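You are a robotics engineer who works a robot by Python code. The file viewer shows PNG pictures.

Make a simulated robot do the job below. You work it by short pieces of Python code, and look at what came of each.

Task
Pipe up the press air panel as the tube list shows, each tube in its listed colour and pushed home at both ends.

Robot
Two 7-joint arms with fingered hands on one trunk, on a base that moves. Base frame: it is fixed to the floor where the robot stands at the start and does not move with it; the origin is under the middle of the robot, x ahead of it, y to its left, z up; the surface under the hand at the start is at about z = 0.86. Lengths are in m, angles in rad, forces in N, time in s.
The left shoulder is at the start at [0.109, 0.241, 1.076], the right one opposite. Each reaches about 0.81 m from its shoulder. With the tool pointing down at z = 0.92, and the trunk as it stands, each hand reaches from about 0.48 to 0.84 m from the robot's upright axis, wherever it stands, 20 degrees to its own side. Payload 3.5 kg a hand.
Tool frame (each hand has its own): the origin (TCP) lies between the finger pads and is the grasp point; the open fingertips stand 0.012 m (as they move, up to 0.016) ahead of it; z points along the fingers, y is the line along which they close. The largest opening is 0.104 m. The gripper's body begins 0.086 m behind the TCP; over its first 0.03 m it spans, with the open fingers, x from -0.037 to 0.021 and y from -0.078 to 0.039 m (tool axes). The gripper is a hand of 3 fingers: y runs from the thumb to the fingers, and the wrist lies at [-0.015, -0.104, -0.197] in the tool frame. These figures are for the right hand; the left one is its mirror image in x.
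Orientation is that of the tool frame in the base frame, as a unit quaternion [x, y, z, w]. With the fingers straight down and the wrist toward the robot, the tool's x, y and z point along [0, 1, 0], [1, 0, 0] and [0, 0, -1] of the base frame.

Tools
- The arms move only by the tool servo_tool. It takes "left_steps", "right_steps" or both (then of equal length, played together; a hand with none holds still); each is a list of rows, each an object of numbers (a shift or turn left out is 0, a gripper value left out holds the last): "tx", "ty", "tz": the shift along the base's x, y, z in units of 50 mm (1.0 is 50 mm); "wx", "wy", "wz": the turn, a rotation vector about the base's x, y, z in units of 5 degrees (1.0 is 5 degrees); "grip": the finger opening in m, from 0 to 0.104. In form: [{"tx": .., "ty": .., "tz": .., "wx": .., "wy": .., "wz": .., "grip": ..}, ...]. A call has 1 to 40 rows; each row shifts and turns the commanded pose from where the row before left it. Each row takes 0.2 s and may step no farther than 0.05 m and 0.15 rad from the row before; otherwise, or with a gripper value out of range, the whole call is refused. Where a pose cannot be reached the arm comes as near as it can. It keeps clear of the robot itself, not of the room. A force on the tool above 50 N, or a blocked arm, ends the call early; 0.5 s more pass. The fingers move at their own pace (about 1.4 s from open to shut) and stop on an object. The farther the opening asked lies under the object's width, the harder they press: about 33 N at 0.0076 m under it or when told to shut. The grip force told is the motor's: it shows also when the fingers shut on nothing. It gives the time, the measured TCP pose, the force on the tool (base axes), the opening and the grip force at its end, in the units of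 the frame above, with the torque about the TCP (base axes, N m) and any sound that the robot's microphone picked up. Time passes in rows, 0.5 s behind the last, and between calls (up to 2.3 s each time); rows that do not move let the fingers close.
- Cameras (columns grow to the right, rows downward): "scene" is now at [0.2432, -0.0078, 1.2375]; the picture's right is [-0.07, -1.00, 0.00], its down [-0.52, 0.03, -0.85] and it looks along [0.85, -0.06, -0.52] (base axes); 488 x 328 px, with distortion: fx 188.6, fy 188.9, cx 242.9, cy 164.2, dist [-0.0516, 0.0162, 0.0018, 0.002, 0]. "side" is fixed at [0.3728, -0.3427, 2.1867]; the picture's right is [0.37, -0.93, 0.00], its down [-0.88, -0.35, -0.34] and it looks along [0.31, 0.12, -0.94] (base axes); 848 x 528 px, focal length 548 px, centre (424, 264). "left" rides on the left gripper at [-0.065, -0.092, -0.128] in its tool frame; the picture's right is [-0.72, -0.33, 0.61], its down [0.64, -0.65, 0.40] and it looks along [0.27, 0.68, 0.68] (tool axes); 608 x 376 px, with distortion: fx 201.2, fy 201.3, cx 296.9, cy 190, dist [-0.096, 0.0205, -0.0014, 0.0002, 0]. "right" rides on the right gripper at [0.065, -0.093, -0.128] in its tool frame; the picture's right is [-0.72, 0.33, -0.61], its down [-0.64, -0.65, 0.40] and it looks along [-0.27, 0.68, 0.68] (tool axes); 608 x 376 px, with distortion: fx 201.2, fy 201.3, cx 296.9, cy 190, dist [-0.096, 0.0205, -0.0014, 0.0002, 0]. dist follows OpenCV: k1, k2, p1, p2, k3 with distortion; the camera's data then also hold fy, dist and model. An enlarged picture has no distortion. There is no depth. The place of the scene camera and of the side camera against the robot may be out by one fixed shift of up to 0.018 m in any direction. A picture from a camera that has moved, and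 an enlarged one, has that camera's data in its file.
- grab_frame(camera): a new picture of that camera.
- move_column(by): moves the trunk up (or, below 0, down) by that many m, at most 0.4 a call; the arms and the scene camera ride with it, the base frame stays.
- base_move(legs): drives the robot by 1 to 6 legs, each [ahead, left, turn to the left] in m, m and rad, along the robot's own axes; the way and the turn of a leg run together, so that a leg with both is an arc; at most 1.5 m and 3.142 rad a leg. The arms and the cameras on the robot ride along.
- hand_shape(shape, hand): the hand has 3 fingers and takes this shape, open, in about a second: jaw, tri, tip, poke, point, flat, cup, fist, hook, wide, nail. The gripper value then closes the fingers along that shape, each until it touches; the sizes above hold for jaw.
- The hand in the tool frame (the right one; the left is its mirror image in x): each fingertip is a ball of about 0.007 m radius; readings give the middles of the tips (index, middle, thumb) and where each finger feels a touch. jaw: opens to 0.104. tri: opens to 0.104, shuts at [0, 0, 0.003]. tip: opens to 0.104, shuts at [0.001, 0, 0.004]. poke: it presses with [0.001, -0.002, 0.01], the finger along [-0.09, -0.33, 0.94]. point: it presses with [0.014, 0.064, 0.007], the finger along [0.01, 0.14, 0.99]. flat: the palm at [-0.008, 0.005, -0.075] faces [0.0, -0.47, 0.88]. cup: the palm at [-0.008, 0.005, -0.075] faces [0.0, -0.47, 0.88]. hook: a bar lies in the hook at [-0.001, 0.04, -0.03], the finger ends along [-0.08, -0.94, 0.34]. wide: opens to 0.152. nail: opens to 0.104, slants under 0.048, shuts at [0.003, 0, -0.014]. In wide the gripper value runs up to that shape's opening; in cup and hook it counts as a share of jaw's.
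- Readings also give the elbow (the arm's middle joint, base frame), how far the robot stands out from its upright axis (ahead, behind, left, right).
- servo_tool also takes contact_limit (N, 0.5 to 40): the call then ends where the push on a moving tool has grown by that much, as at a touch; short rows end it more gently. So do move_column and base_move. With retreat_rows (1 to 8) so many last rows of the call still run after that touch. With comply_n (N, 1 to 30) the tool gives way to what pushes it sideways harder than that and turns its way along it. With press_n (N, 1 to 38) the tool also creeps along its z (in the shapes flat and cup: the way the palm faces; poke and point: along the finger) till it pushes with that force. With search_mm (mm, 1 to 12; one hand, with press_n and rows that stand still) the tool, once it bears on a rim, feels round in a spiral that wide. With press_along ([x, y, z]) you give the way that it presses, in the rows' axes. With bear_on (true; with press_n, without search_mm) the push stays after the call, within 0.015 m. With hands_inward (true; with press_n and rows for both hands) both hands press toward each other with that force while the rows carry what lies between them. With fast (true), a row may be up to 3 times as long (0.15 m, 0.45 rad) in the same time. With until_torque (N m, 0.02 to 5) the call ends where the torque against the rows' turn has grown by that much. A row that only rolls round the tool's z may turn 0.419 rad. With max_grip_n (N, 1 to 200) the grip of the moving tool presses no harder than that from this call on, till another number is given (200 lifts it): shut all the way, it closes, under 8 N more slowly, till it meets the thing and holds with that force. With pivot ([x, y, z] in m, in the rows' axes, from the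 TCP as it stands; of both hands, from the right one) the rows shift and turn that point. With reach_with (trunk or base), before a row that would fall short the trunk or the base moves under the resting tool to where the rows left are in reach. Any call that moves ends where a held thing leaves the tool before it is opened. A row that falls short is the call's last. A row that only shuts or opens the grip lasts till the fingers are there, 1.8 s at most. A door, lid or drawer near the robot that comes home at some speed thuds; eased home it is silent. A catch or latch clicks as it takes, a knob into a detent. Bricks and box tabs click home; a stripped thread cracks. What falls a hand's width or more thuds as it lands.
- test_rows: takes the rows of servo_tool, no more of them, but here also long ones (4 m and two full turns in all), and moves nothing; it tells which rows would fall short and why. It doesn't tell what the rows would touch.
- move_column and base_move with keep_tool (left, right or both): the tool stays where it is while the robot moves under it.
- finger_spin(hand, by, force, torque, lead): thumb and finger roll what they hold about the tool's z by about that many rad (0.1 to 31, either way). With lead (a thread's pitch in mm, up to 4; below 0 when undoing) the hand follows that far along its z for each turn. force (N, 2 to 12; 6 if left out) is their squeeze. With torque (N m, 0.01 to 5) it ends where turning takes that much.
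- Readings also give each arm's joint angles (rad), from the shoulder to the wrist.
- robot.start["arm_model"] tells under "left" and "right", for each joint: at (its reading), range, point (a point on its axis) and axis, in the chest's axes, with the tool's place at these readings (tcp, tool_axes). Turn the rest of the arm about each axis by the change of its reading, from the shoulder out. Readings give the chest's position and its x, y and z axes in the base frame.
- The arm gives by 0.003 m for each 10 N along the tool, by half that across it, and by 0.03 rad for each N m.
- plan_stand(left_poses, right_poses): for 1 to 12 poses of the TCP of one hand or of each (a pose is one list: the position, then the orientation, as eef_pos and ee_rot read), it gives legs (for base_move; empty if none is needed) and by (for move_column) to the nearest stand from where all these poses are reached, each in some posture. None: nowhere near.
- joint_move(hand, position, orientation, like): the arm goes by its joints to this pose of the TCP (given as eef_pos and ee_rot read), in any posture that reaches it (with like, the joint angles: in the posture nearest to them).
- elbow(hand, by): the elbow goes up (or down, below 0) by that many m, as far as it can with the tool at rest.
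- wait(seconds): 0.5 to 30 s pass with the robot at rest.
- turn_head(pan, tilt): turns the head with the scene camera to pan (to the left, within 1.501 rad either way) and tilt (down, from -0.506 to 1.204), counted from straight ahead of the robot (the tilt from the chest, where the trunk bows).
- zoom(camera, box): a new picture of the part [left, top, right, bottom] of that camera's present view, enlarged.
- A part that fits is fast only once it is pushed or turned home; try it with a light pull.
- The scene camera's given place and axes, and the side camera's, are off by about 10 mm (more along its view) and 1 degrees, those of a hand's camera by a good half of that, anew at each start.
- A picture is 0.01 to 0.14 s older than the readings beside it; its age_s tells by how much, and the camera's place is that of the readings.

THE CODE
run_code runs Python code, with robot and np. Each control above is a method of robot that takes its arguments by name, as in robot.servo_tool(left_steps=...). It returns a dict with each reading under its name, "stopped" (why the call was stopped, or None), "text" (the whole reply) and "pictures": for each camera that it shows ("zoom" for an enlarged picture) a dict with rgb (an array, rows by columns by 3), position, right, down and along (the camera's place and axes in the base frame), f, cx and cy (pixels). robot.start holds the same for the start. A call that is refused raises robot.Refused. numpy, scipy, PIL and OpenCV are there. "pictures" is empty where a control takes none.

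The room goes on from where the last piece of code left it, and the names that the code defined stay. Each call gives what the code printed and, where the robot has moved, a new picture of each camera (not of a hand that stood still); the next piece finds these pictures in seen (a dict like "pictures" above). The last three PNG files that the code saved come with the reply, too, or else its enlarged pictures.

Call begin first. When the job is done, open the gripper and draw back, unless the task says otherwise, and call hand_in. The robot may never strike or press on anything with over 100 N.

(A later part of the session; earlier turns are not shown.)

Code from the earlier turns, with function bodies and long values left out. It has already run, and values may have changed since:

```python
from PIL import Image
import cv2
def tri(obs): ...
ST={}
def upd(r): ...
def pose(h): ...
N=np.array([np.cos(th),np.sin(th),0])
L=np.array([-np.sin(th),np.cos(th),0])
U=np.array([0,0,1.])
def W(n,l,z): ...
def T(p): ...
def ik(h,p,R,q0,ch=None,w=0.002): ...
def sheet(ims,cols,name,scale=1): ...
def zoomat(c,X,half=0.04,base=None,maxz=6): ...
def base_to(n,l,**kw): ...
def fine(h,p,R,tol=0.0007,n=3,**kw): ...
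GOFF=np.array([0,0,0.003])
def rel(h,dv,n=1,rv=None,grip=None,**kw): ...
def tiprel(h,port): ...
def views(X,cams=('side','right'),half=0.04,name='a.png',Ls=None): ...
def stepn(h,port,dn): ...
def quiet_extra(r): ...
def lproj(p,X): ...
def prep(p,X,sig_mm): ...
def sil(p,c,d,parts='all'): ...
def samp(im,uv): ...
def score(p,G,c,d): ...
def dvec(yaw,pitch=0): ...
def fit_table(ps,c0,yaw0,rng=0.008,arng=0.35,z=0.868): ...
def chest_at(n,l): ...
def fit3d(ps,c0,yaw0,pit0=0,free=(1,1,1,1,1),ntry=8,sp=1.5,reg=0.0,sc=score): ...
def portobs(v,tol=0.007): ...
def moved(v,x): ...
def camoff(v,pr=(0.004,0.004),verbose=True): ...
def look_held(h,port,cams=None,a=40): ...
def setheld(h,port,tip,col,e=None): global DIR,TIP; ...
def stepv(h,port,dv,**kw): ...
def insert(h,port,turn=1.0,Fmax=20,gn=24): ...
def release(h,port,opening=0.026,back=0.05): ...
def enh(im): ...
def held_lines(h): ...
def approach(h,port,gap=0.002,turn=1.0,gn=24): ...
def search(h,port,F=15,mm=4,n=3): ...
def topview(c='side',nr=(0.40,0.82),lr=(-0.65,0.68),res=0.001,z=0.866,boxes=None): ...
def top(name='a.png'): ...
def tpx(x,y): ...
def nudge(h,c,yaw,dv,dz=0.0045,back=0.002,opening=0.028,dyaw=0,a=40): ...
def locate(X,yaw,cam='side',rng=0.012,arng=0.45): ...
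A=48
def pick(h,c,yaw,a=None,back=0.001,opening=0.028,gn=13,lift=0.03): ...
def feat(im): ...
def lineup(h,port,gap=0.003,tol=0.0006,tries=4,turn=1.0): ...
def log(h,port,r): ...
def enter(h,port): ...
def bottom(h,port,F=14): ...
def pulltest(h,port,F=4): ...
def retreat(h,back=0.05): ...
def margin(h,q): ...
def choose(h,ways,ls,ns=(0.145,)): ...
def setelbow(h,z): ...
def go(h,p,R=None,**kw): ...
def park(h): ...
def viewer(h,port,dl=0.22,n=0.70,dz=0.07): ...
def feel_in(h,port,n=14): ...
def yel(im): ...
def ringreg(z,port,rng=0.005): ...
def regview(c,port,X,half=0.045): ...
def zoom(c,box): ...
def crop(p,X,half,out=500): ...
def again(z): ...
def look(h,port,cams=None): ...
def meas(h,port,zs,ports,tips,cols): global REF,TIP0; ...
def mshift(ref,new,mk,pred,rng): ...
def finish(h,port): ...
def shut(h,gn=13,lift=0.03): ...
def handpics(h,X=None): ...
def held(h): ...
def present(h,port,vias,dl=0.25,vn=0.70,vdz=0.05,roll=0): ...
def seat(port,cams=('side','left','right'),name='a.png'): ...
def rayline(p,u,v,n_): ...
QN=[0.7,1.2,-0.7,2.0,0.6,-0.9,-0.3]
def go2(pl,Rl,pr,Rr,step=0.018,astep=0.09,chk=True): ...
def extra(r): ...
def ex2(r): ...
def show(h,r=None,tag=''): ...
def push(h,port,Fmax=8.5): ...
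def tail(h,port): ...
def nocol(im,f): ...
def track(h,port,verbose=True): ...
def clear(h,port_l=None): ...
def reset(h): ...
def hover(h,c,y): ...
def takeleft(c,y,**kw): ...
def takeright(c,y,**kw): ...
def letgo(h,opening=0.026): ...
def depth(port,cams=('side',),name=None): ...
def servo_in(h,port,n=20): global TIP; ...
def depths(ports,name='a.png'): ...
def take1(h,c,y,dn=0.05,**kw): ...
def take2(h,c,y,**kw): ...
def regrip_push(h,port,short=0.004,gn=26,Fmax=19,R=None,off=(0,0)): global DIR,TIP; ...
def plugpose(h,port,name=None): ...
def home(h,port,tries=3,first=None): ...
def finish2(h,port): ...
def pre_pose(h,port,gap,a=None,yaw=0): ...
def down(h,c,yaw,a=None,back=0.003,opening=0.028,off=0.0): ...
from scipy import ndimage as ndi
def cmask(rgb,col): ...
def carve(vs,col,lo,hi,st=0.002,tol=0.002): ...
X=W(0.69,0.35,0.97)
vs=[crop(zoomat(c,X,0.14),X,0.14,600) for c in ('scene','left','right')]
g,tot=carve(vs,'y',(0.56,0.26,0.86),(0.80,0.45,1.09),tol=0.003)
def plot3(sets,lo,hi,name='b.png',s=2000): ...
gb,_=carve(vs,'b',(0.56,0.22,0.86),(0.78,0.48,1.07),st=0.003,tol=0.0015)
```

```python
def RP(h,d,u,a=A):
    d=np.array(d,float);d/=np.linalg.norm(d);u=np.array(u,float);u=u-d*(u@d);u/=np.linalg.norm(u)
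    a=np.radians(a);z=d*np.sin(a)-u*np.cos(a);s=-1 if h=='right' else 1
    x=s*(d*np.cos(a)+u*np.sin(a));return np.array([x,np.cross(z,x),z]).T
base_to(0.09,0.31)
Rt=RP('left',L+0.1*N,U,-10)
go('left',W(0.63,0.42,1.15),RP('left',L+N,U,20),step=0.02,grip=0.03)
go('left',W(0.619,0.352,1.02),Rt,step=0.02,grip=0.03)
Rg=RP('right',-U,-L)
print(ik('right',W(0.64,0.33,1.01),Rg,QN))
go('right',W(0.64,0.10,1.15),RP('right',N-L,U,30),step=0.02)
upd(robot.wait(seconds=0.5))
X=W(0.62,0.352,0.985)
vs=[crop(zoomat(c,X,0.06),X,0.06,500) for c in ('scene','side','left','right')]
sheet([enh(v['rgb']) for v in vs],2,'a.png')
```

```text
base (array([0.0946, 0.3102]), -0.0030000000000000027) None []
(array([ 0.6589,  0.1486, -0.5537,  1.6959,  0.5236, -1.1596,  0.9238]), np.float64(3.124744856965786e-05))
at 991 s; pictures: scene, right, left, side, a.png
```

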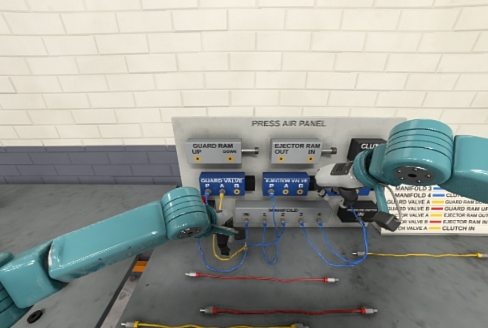

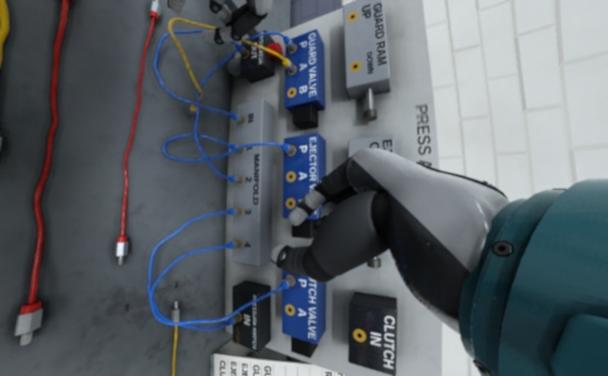

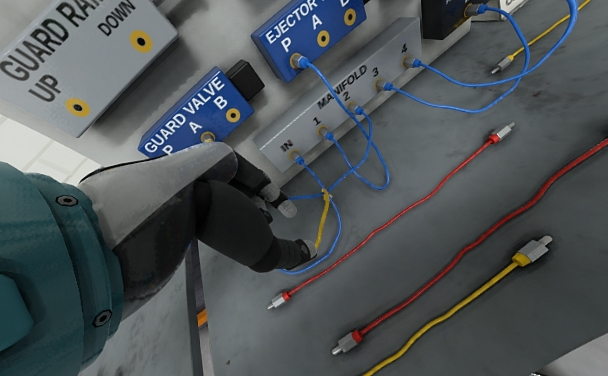

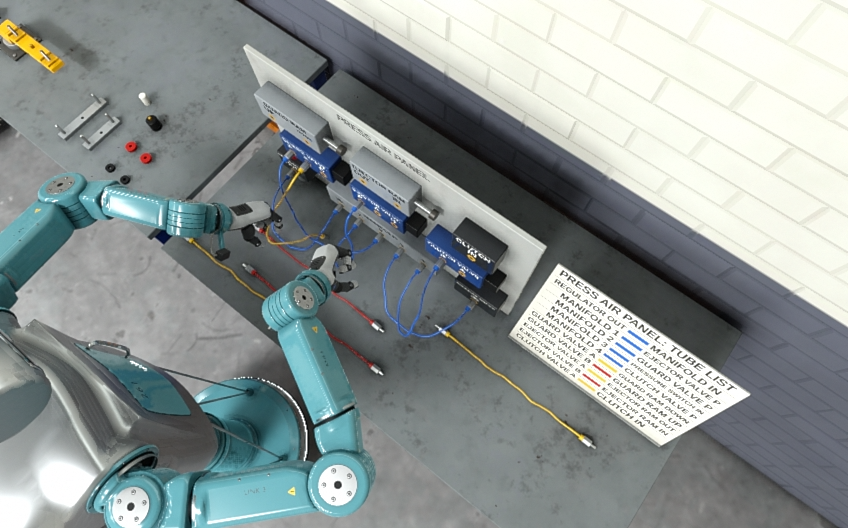

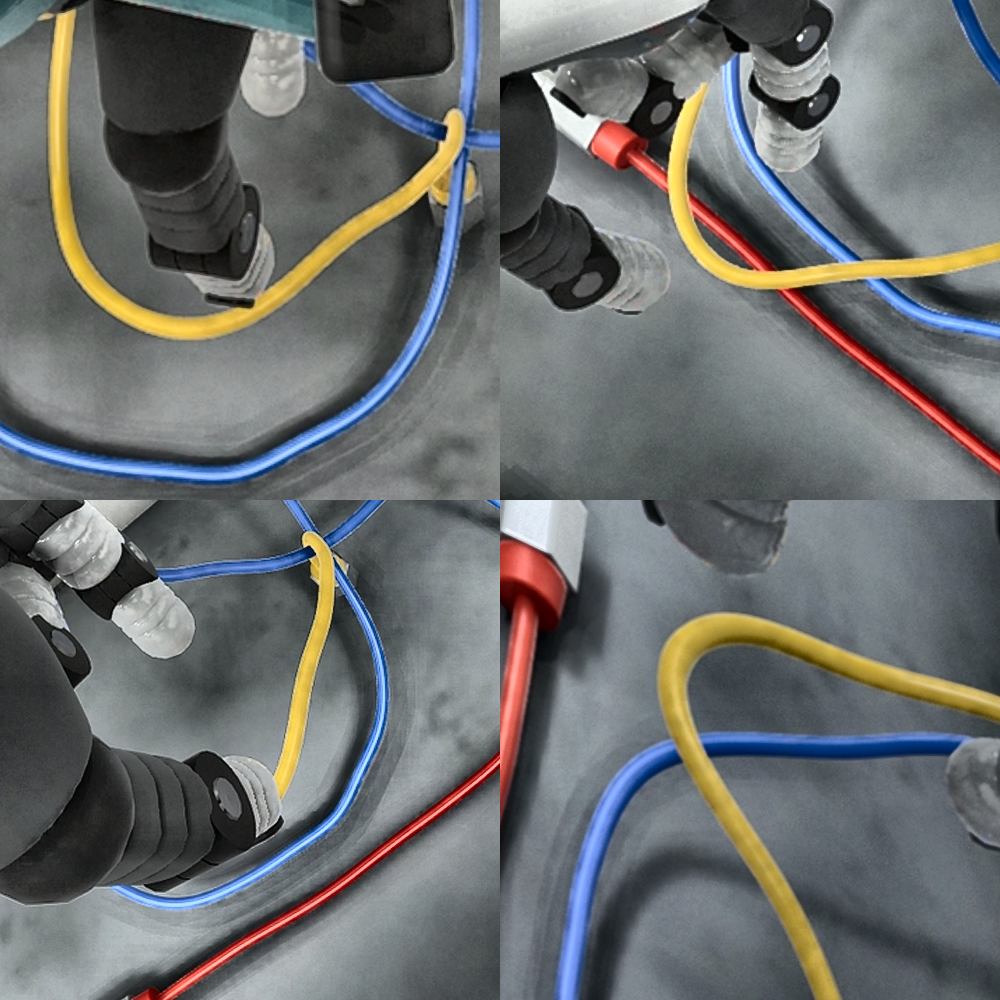

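```python
g,tot=carve([vs[0],vs[1],vs[3]],'y',(0.60,0.335,0.955),(0.645,0.37,0.995),st=0.001,tol=0.003)
for l in (0.34,0.345,0.35,0.355,0.36):
    m=abs(g[:,1]-l)<0.0006;w=np.exp(-tot[m]/0.0007);print(l,m.sum(),(g[m]*w[:,None]).sum(0)/w.sum(),tot[m].min() if m.any() else None)
m=abs(g[:,1]-0.35)<0.0016;w=np.exp(-tot[m]/0.0007);PT=W(*((g[m]*w[:,None]).sum(0)/w.sum()))
p=PT-Rt@np.array([0,0,0.003])
go('left',p+0.02*U,Rt,step=0.01);go('left',p,Rt,step=0.006);fine('left',p,Rt,n=1);upd(robot.wait(seconds=0.5))
vs=[crop(zoomat(c,PT,0.03),PT,0.03,400) for c in ('scene','side','left','right')]
sheet([enh(v['rgb']) for v in vs],4,'a.png');print(T(pose('left')[0]),T(p))
```

```text
0.34 213 [0.6212 0.34   0.9809] 0.0
0.345 177 [0.6179 0.345  0.9787] 0.0
0.35 149 [0.616 0.35  0.976] 0.0
0.355 120 [0.6147 0.355  0.9737] 0.0
0.36 107 [0.6146 0.36   0.9711] 0.0
[0.6165 0.3523 0.9808] [0.6161 0.3504 0.9789]
at 994 s; pictures: scene, left, side, a.png
```

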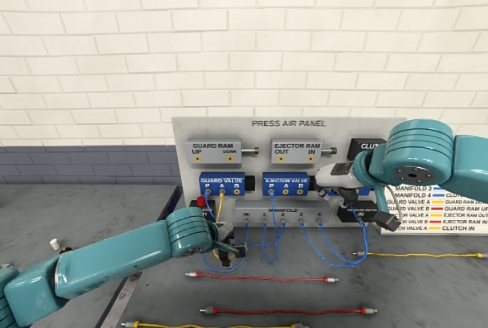

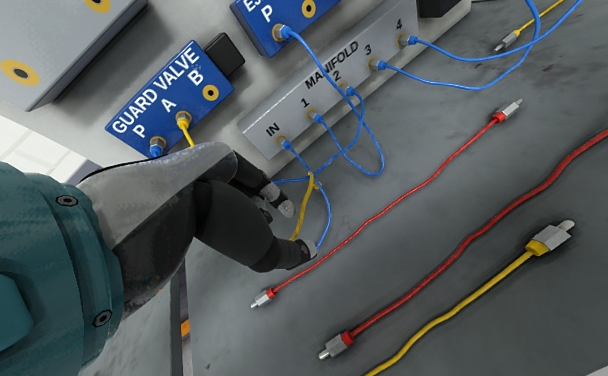

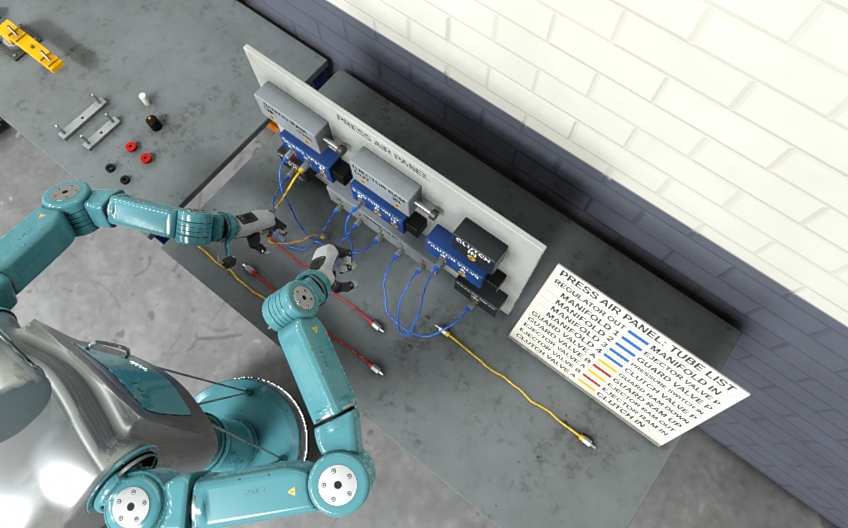

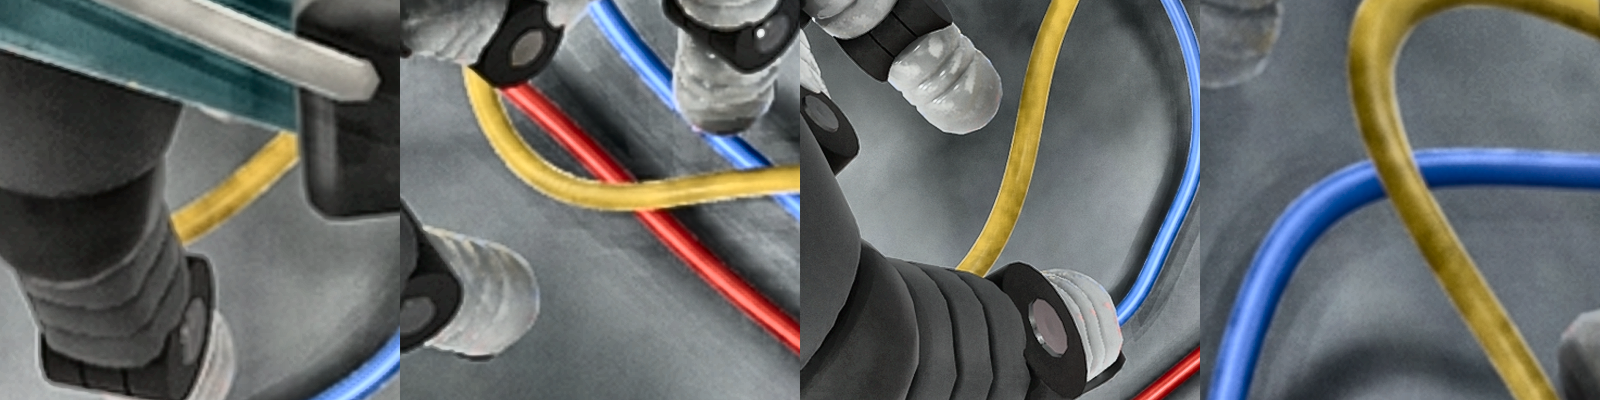

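```python
rel('left',-0.003*U,1)
r=rel('left',[0,0,0],1,grip=0.0,max_grip_n=7);r=upd(robot.wait(seconds=1.0));show('left',r,'shut')
r=rel('left',0.04*U-0.01*N,5);show('left',r,'lift')
X=pose('left')[0];X2=W(0.68,0.32,0.95)
vs=[crop(zoomat(c,X,0.03),X,0.03,400) for c in ('side','left','right')]+[crop(zoomat(c,X2,0.08),X2,0.08,400) for c in ('side','left','right')]
sheet([enh(v['rgb']) for v in vs],3,'a.png')
```

```text
shut left T [0.6162 0.3525 0.9762] F [-0.2  0.1  0.1] w 0.0 gf 7.1   
lift left T [0.6067 0.3503 1.0168] F [ 0.5 -0.2 -0.1] w 0.0 gf 7.6  []
at 999 s; pictures: scene, left, side, a.png
```

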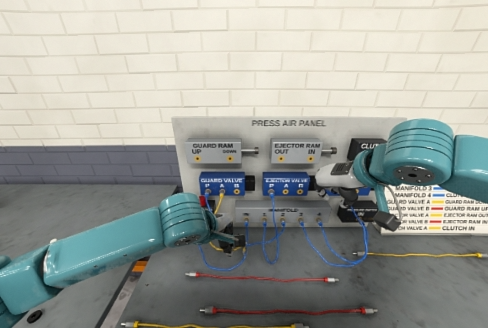

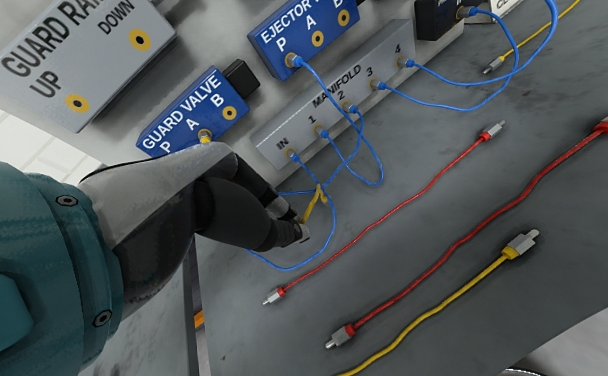

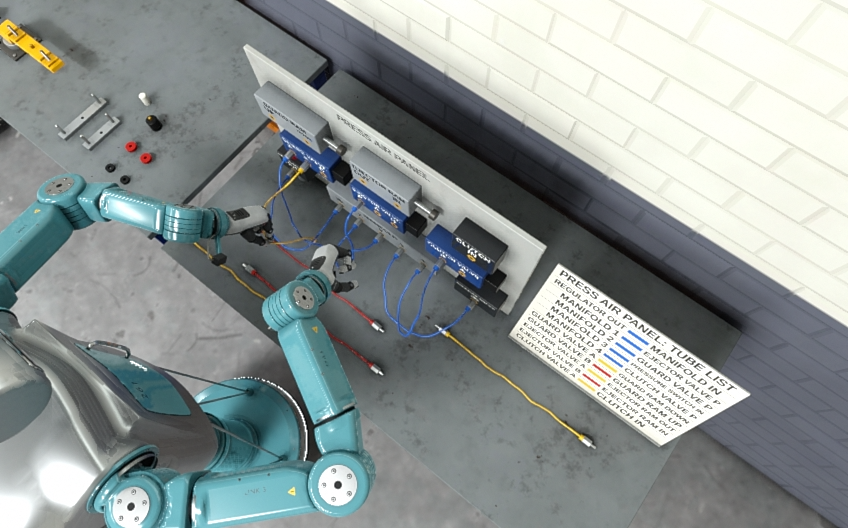

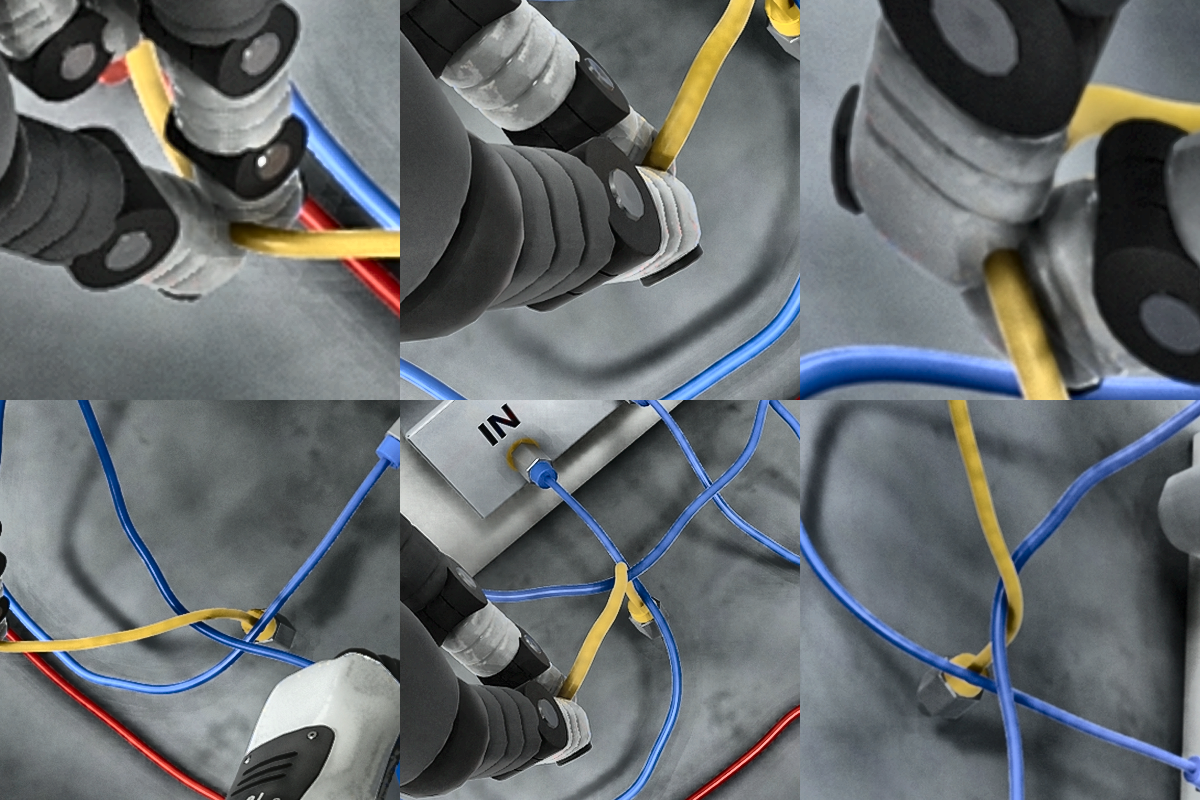

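```python
for p in (W(0.645,0.36,1.06),W(0.665,0.37,1.10)):
    r=go('left',p,Rt,step=0.006,contact_limit=3);show('left',r,'up')
upd(robot.wait(seconds=1))
X2=W(0.68,0.33,1.0)
vs=[crop(zoomat(c,X2,0.11),X2,0.11,450) for c in ('scene','side','left','right')]
sheet([enh(v['rgb']) for v in vs],2,'a.png')
```

```text
up left T [0.6449 0.3605 1.059 ] F [ 0.2 -0.3  0. ] w 0.0 gf 6.9   
up left T [0.6655 0.3695 1.0997] F [ 0.  -0.4  0.4] w 0.0 gf 6.6
at 1005 s; pictures: scene, left, side, a.png
```

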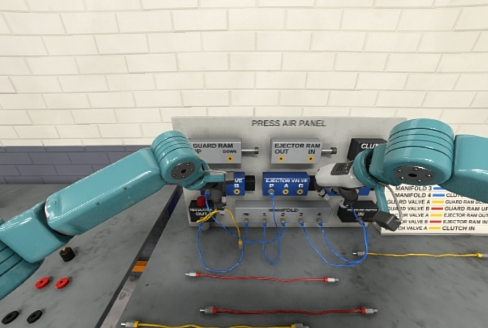

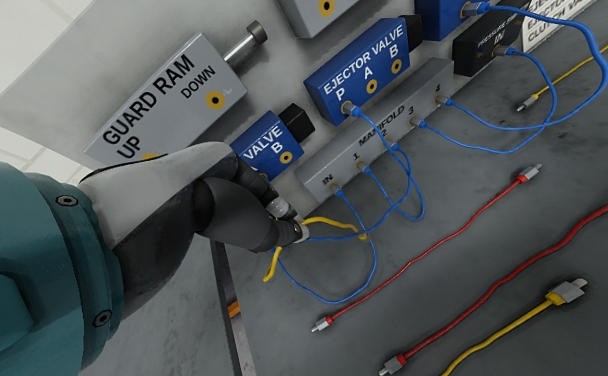

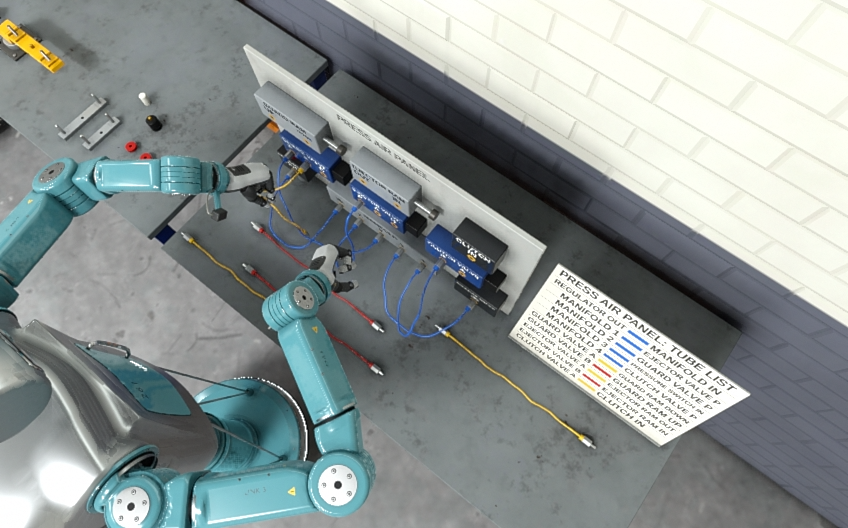

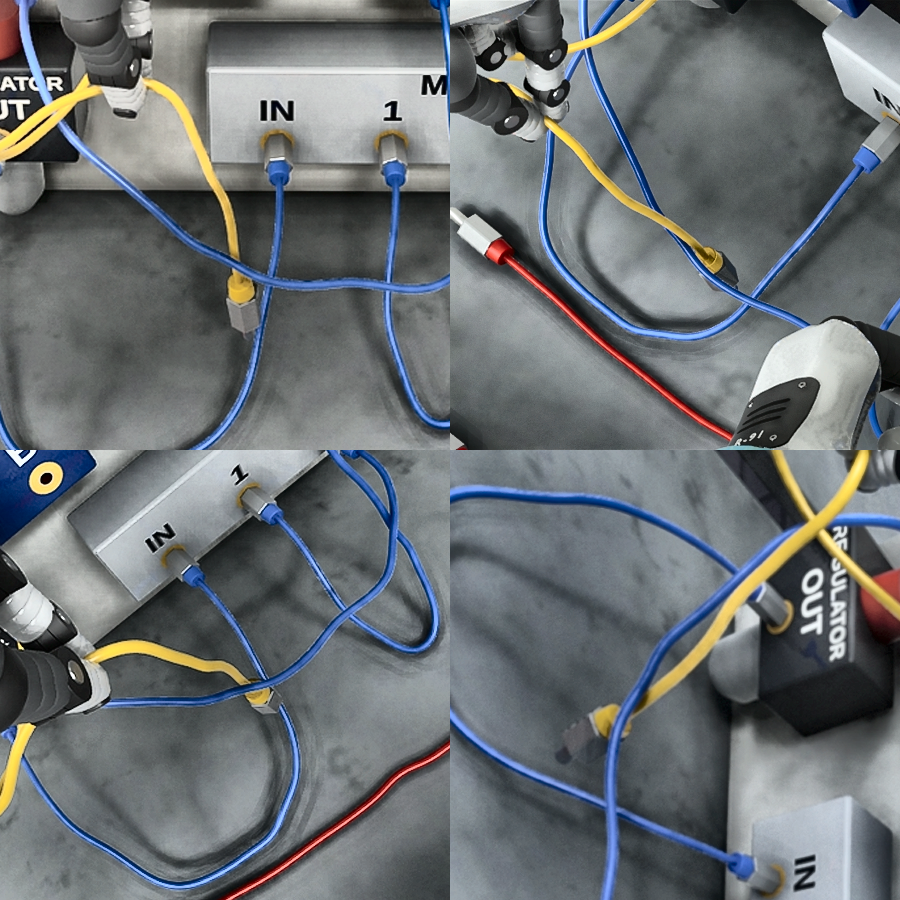

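```python
for p in (W(0.675,0.372,1.15),W(0.675,0.385,1.195),W(0.645,0.39,1.195)):
    r=go('left',p,Rt,step=0.006,contact_limit=3);show('left',r,'up')
    if r['stopped']: break
upd(robot.wait(seconds=2))
X2=W(0.66,0.35,1.06)
vs=[crop(zoomat(c,X2,0.11),X2,0.11,450) for c in ('scene','side','left','right')]
sheet([enh(v['rgb']) for v in vs],2,'a.png')
```

```text
up left T [0.6721 0.3741 1.1505] F [0.4 0.9 0. ] w 0.0 gf 7.3   
up left T [0.6779 0.3836 1.1967] F [-0.1 -0.1 -0.8] w 0.0 gf 6.7   
up left T [0.6448 0.3891 1.1937] F [0.2 0.3 0.3] w 0.0 gf 6.9
at 1016 s; pictures: scene, left, side, a.png
```

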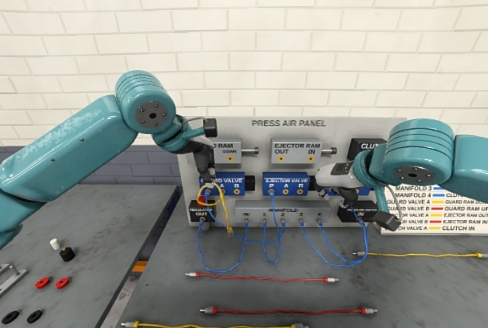

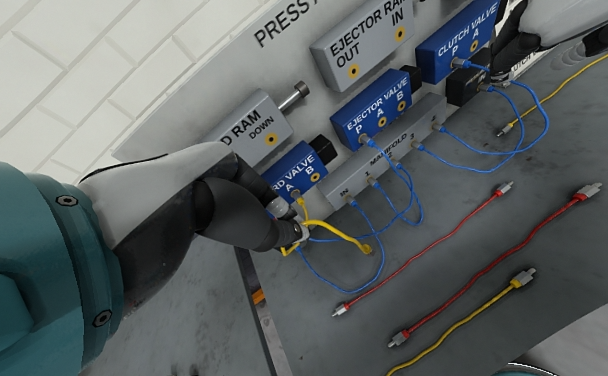

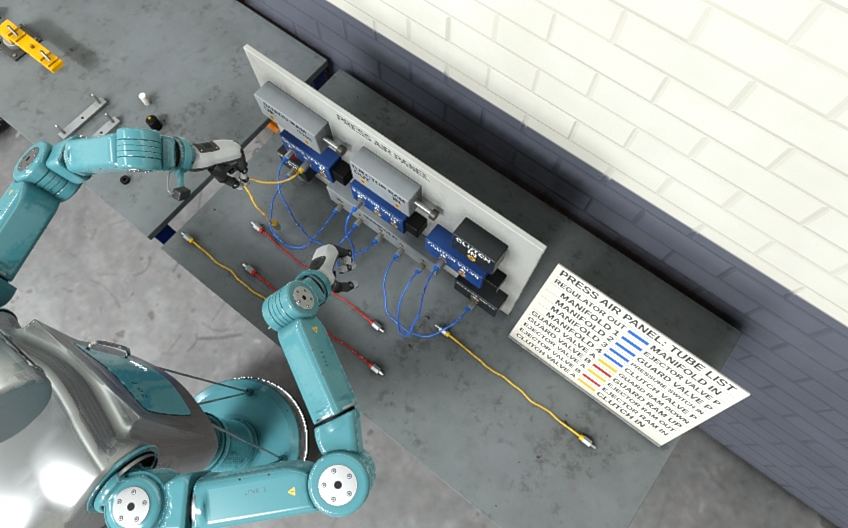

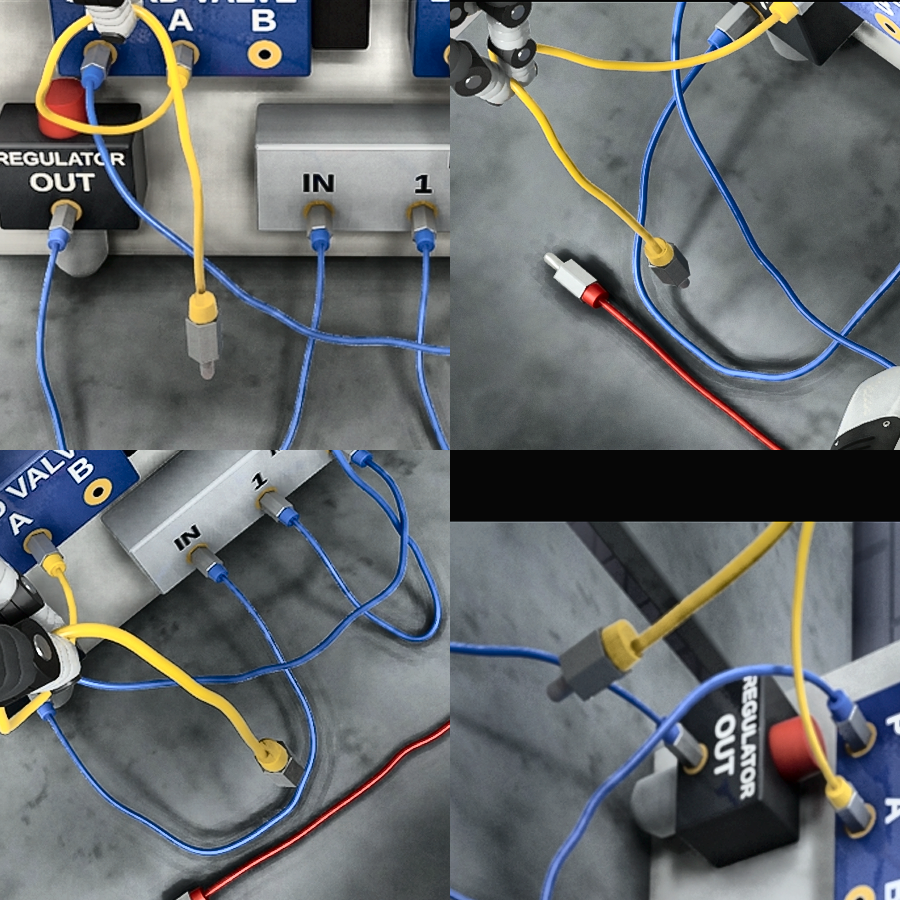

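```python
col,e=tri([(vs[0],201,298),(vs[1],207,246),(vs[2],268,300),(vs[3],184,198)]);print(T(col),e)
tip,e=tri([(vs[0],207,376),(vs[1],235,285),(vs[3],103,243)]);print(T(tip),e,np.linalg.norm(tip-col))
dP=(tip-col)/np.linalg.norm(tip-col);print(T(dP));cP=col+0.018*dP
Rg=RP('right',dP,-L);pg=cP-0.003*dP-Rg@GOFF
go('right',pg-0.10*L+0.05*U,Rg,step=0.02,grip=0.03)
go('right',pg-0.035*L+0.005*U,Rg,step=0.012,grip=0.03);upd(robot.wait(seconds=1))
vs=[crop(zoomat(c,cP,0.05),cP,0.05,450) for c in ('scene','side','left','right')]
sheet([enh(v['rgb']) for v in vs],2,'a.png')
```

```text
[0.6417 0.3578 1.0425] [0.0071 0.0081 0.0123 0.0111]
[0.6493 0.3616 0.991 ] [0.0121 0.003  0.011 ] 0.05226226783909438
[ 0.1454  0.0724 -0.9867]
at 1023 s; pictures: scene, right, side, a.png
```

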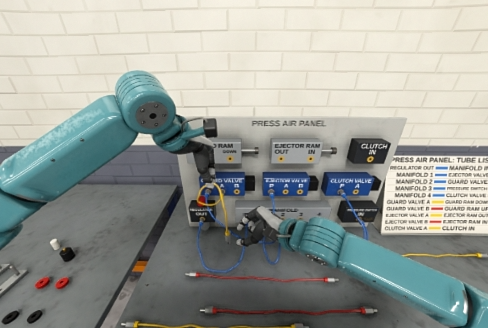

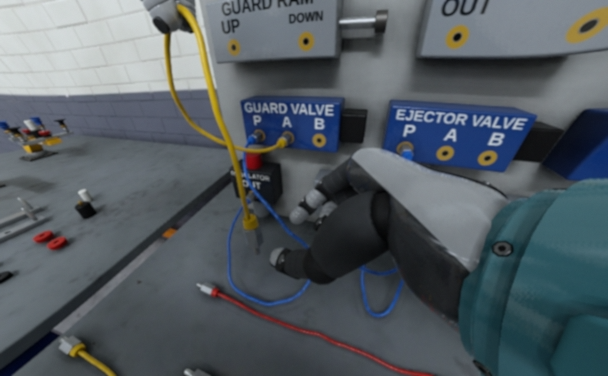

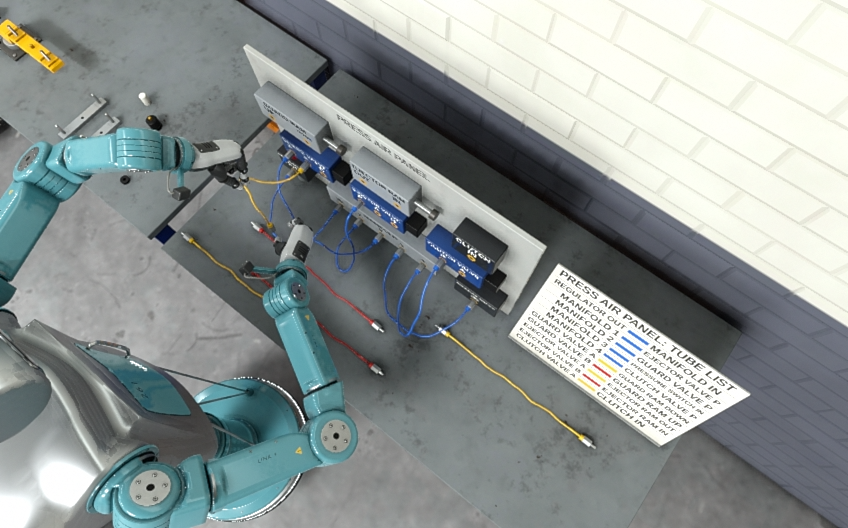

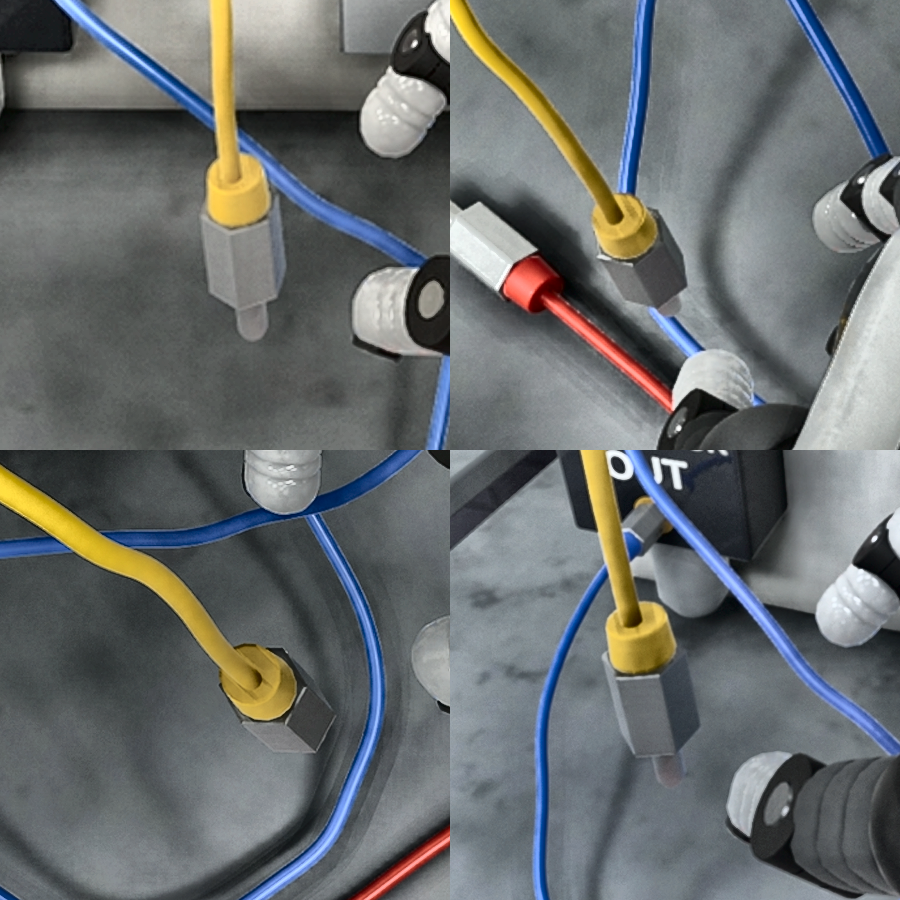

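```python
v=vs[3];out=[]
def colpos(rgb):
    m=cmask(rgb,'y').astype(np.uint8);m=cv2.erode(m,np.ones((31,31),np.uint8));ys,xs=np.nonzero(m);return (xs.mean().round(1),ys.mean().round(1)) if len(xs) else None
for i in range(8):
    out.append(colpos(again(v)));upd(robot.wait(seconds=0.5))
print(out)
upd(robot.wait(seconds=15));out=[]
for i in range(8):
    out.append(colpos(again(v)));upd(robot.wait(seconds=0.5))
print(out)
```

```text
[(np.float64(188.7), np.float64(195.9)), (np.float64(202.8), np.float64(186.8)), (np.float64(202.7), np.float64(186.5)), (np.float64(196.3), np.float64(190.4)), (np.float64(193.9), np.float64(191.8)), (np.float64(200.8), np.float64(187.2)), (np.float64(201.0), np.float64(186.2)), (np.float64(201.4), np.float64(185.5))]
[(np.float64(198.6), np.float64(187.0)), (np.float64(198.8), np.float64(186.7)), (np.float64(198.5), np.float64(186.7)), (np.float64(198.8), np.float64(186.8)), (np.float64(199.1), np.float64(186.6)), (np.float64(198.8), np.float64(187.0)), (np.float64(198.9), np.float64(186.8)), (np.float64(199.0), np.float64(186.9))]
at 1048 s; pictures: scene, side, 1993_zoom.png, 1995_zoom.png, 1997_zoom.png
```

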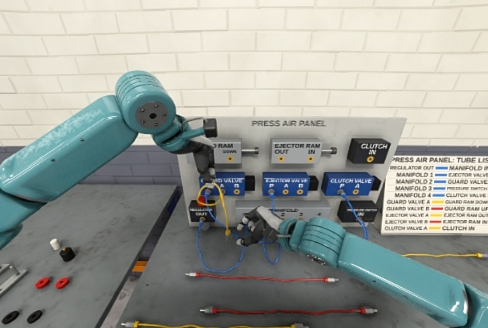

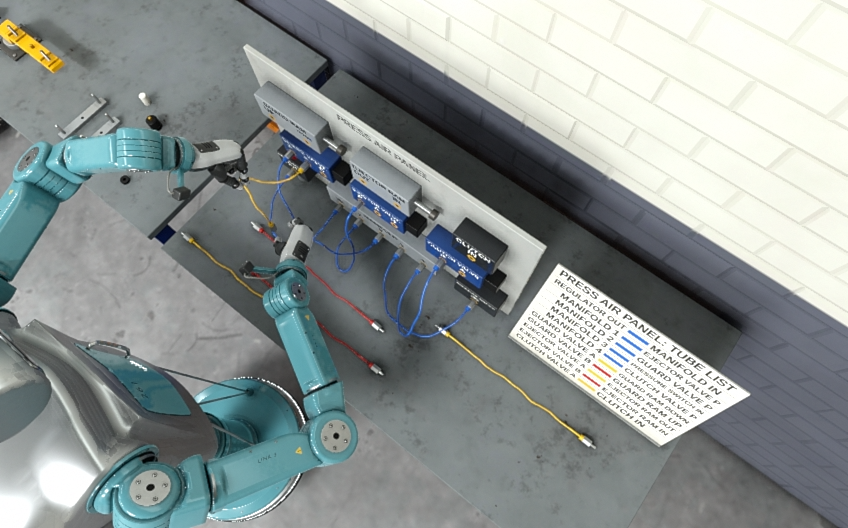

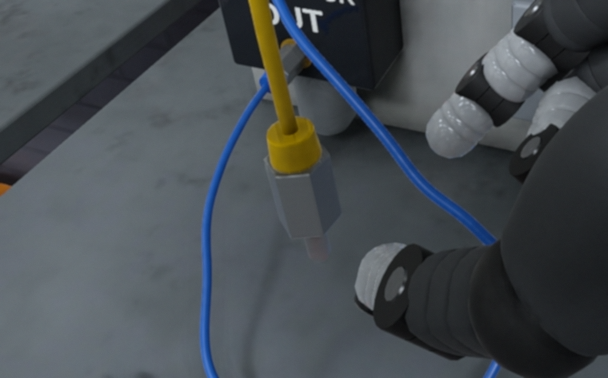

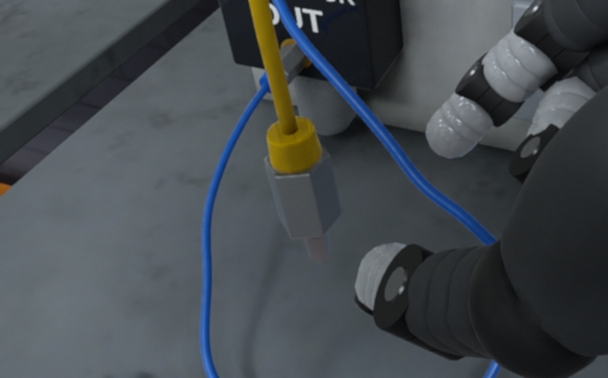

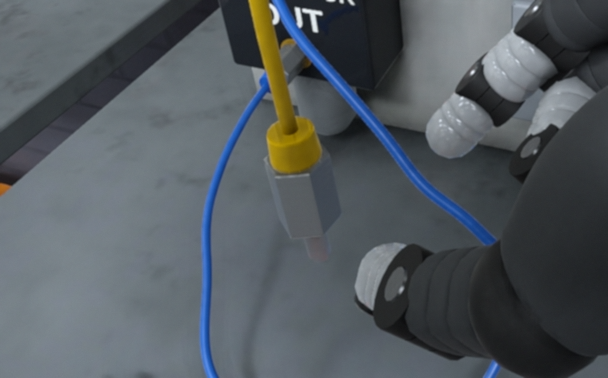

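```python
vs=[crop(zoomat(c,cP,0.04),cP,0.04,450) for c in ('scene','side','left','right')]
sheet([enh(v['rgb']) for v in vs],2,'a.png')
print([l for l in ST['text'].split('\n') if 'tip' in l] if 'text' in ST else list(ST))
```

```text
['stopped', 'time', 'left_eef_pos', 'left_ee_rot', 'left_ft_force', 'left_moment', 'left_gripper_width', 'left_grip_force', 'left_shape', 'left_fingertips', 'left_joint angles', 'left_elbow', 'right_eef_pos', 'right_ee_rot', 'right_ft_force', 'right_moment', 'right_gripper_width', 'right_grip_force', 'right_shape', 'right_fingertips', 'right_joint angles', 'right_elbow', 'trunk travel left (down, up)', 'robot x, y, heading', 'stands out', 'chest position', 'chest axes', 'head pan, tilt', "right joints allow a turn about the tool's z of", 'left_mean force', 'right_mean force', "left joints allow a turn about the tool's z of", 'left_touch', 'heard', 'stopped in row 1 (left hand)', 'right_touch', 'the right tool went since the first touch', 'stopped in row 3 (right hand)', 'stopped in row 2 (right hand)', 'left hand out of reach, approached as far as the arm can', 'stopped in row 5 (left hand)', 'stopped in row 3 (left hand)']
at 1048 s; pictures: a.png
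```

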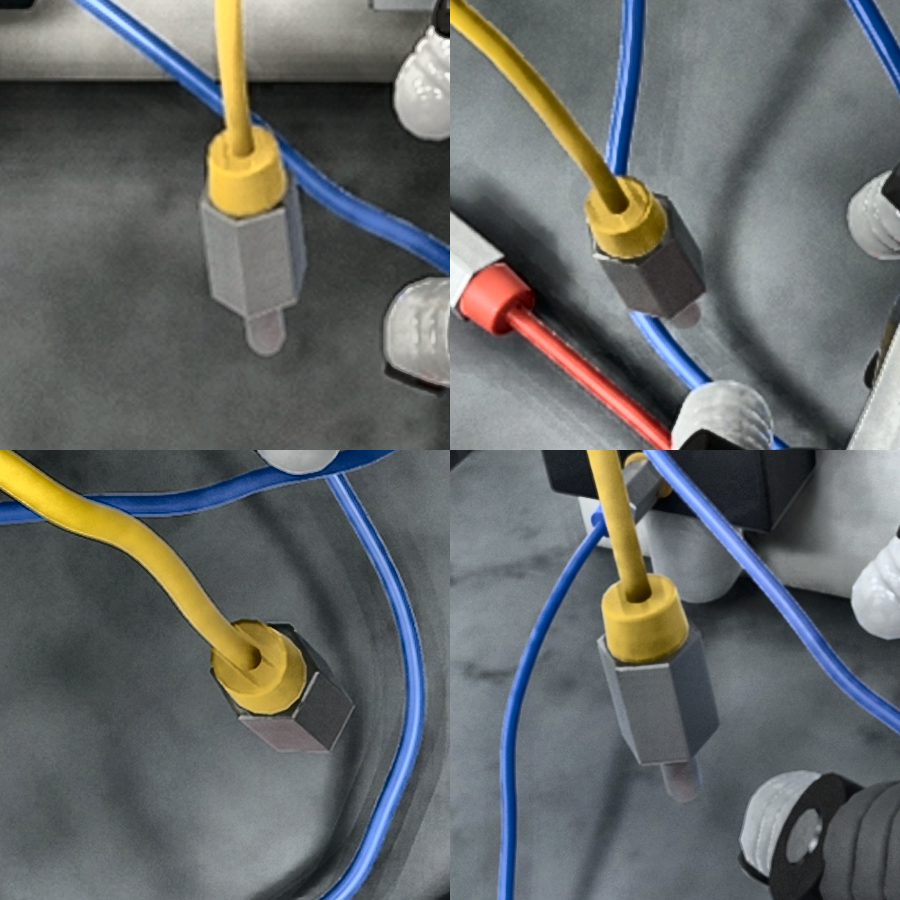

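```python
obs=[(vs[0],241,149),(vs[1],168,203),(vs[2],249,208),(vs[3],187,144)]
col,e=tri(obs);print(T(col),e)
for sub in ((1,2,3),(1,3),(2,3),(0,1)):
    c_,e=tri([obs[i] for i in sub]);print(sub,T(c_),e)
tobs=[(vs[0],267,345),(vs[1],237,316),(vs[3],233,340)]
tip,e=tri(tobs);print(T(tip),e,np.linalg.norm(tip-col))
tip2,e=tri(tobs[1:]);col2,_=tri([obs[1],obs[3]]);print(T(tip2),e,np.linalg.norm(tip2-col2),T(tip2-col2)/np.linalg.norm(tip2-col2))
dP=(tip-col)/np.linalg.norm(tip-col);print(T(dP));print(ST['right_fingertips'],T(pose('right')[0]))
```

```text
[0.6356 0.3552 1.0515] [0.0007 0.0014 0.0008 0.0012]
(1, 2, 3) [0.6357 0.3554 1.0516] [0.0013 0.0011 0.0011]
(1, 3) [0.6373 0.3574 1.0492] [0.0005 0.0005]
(2, 3) [0.6341 0.3548 1.0531] [0.0005 0.0005]
(0, 1) [0.6368 0.3554 1.0503] [0.0008 0.0008]
[0.6346 0.3534 1.0088] [0.0015 0.0011 0.0013] 0.0426789563255787
[0.6361 0.3559 1.0055] [0.0003 0.0003] 0.043648283276863084 [-0.0264 -0.0347 -0.999 ]
[-0.0237 -0.0415 -0.9989]
[[0.0001, 0.0212, 0.0044], [-0.009, -0.0037, -0.0467], [-0.0003, -0.0231, 0.0029]] [0.6424 0.3233 1.0361]
at 1048 s; pictures: none, as the robot has not moved
```

```python
cP=col+0.018*dP;Rg=RP('right',dP,-L);pg=cP-0.003*dP-Rg@GOFF
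go('right',pg-0.02*L,Rg,step=0.008);go('right',pg,Rg,step=0.005);upd(robot.wait(seconds=1))
print(T(pose('right')[0]),T(pg))
vs=[crop(zoomat(c,cP,0.035),cP,0.035,450) for c in ('scene','side','left','right')]
sheet([enh(v['rgb']) for v in vs],2,'a.png')
```

```text
[0.6352 0.352  1.0384] [0.6353 0.3526 1.0388]
at 1051 s; pictures: scene, right, side, a.png
```

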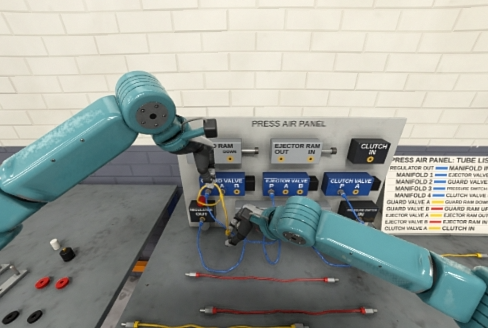

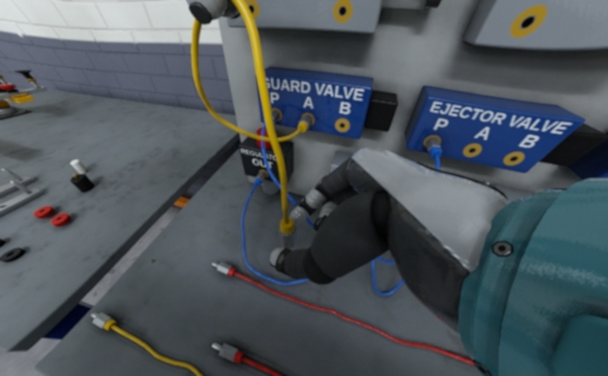

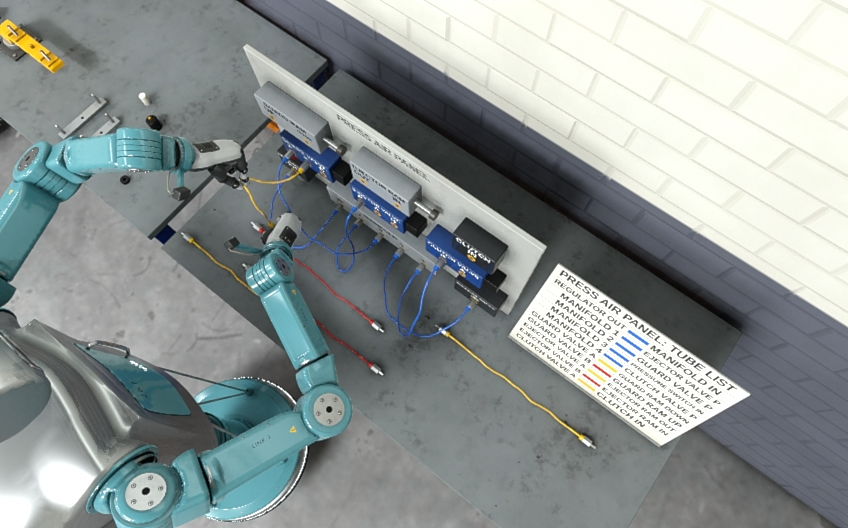

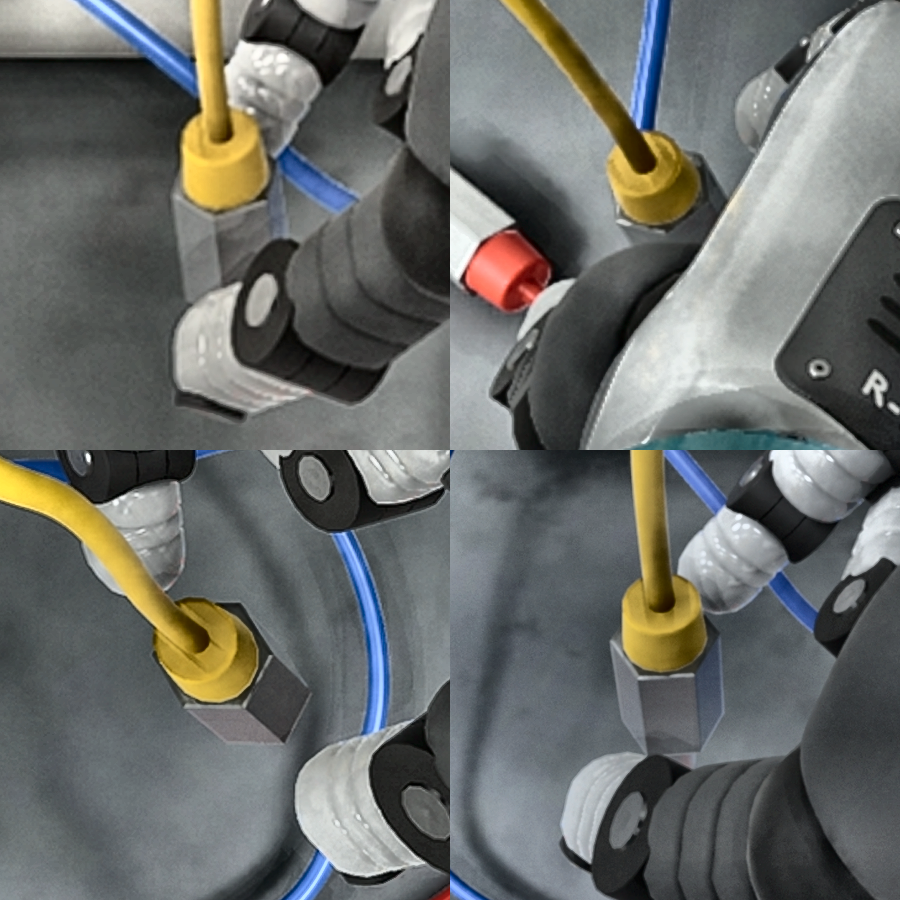

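```python
r=rel('right',[0,0,0],1,grip=0.0,max_grip_n=13);r=upd(robot.wait(seconds=0.8));show('right',r,'shut');held('right')
vs=[crop(zoomat(c,cP,0.035),cP,0.035,450) for c in ('scene','side','left','right')]
sheet([enh(v['rgb']) for v in vs],2,'a.png')
```

```text
shut right T [0.6352 0.352  1.0384] F [1.  0.4 0.2] w 0.0115 gf 13.0
at 1053 s; pictures: scene, right, side, a.png
```

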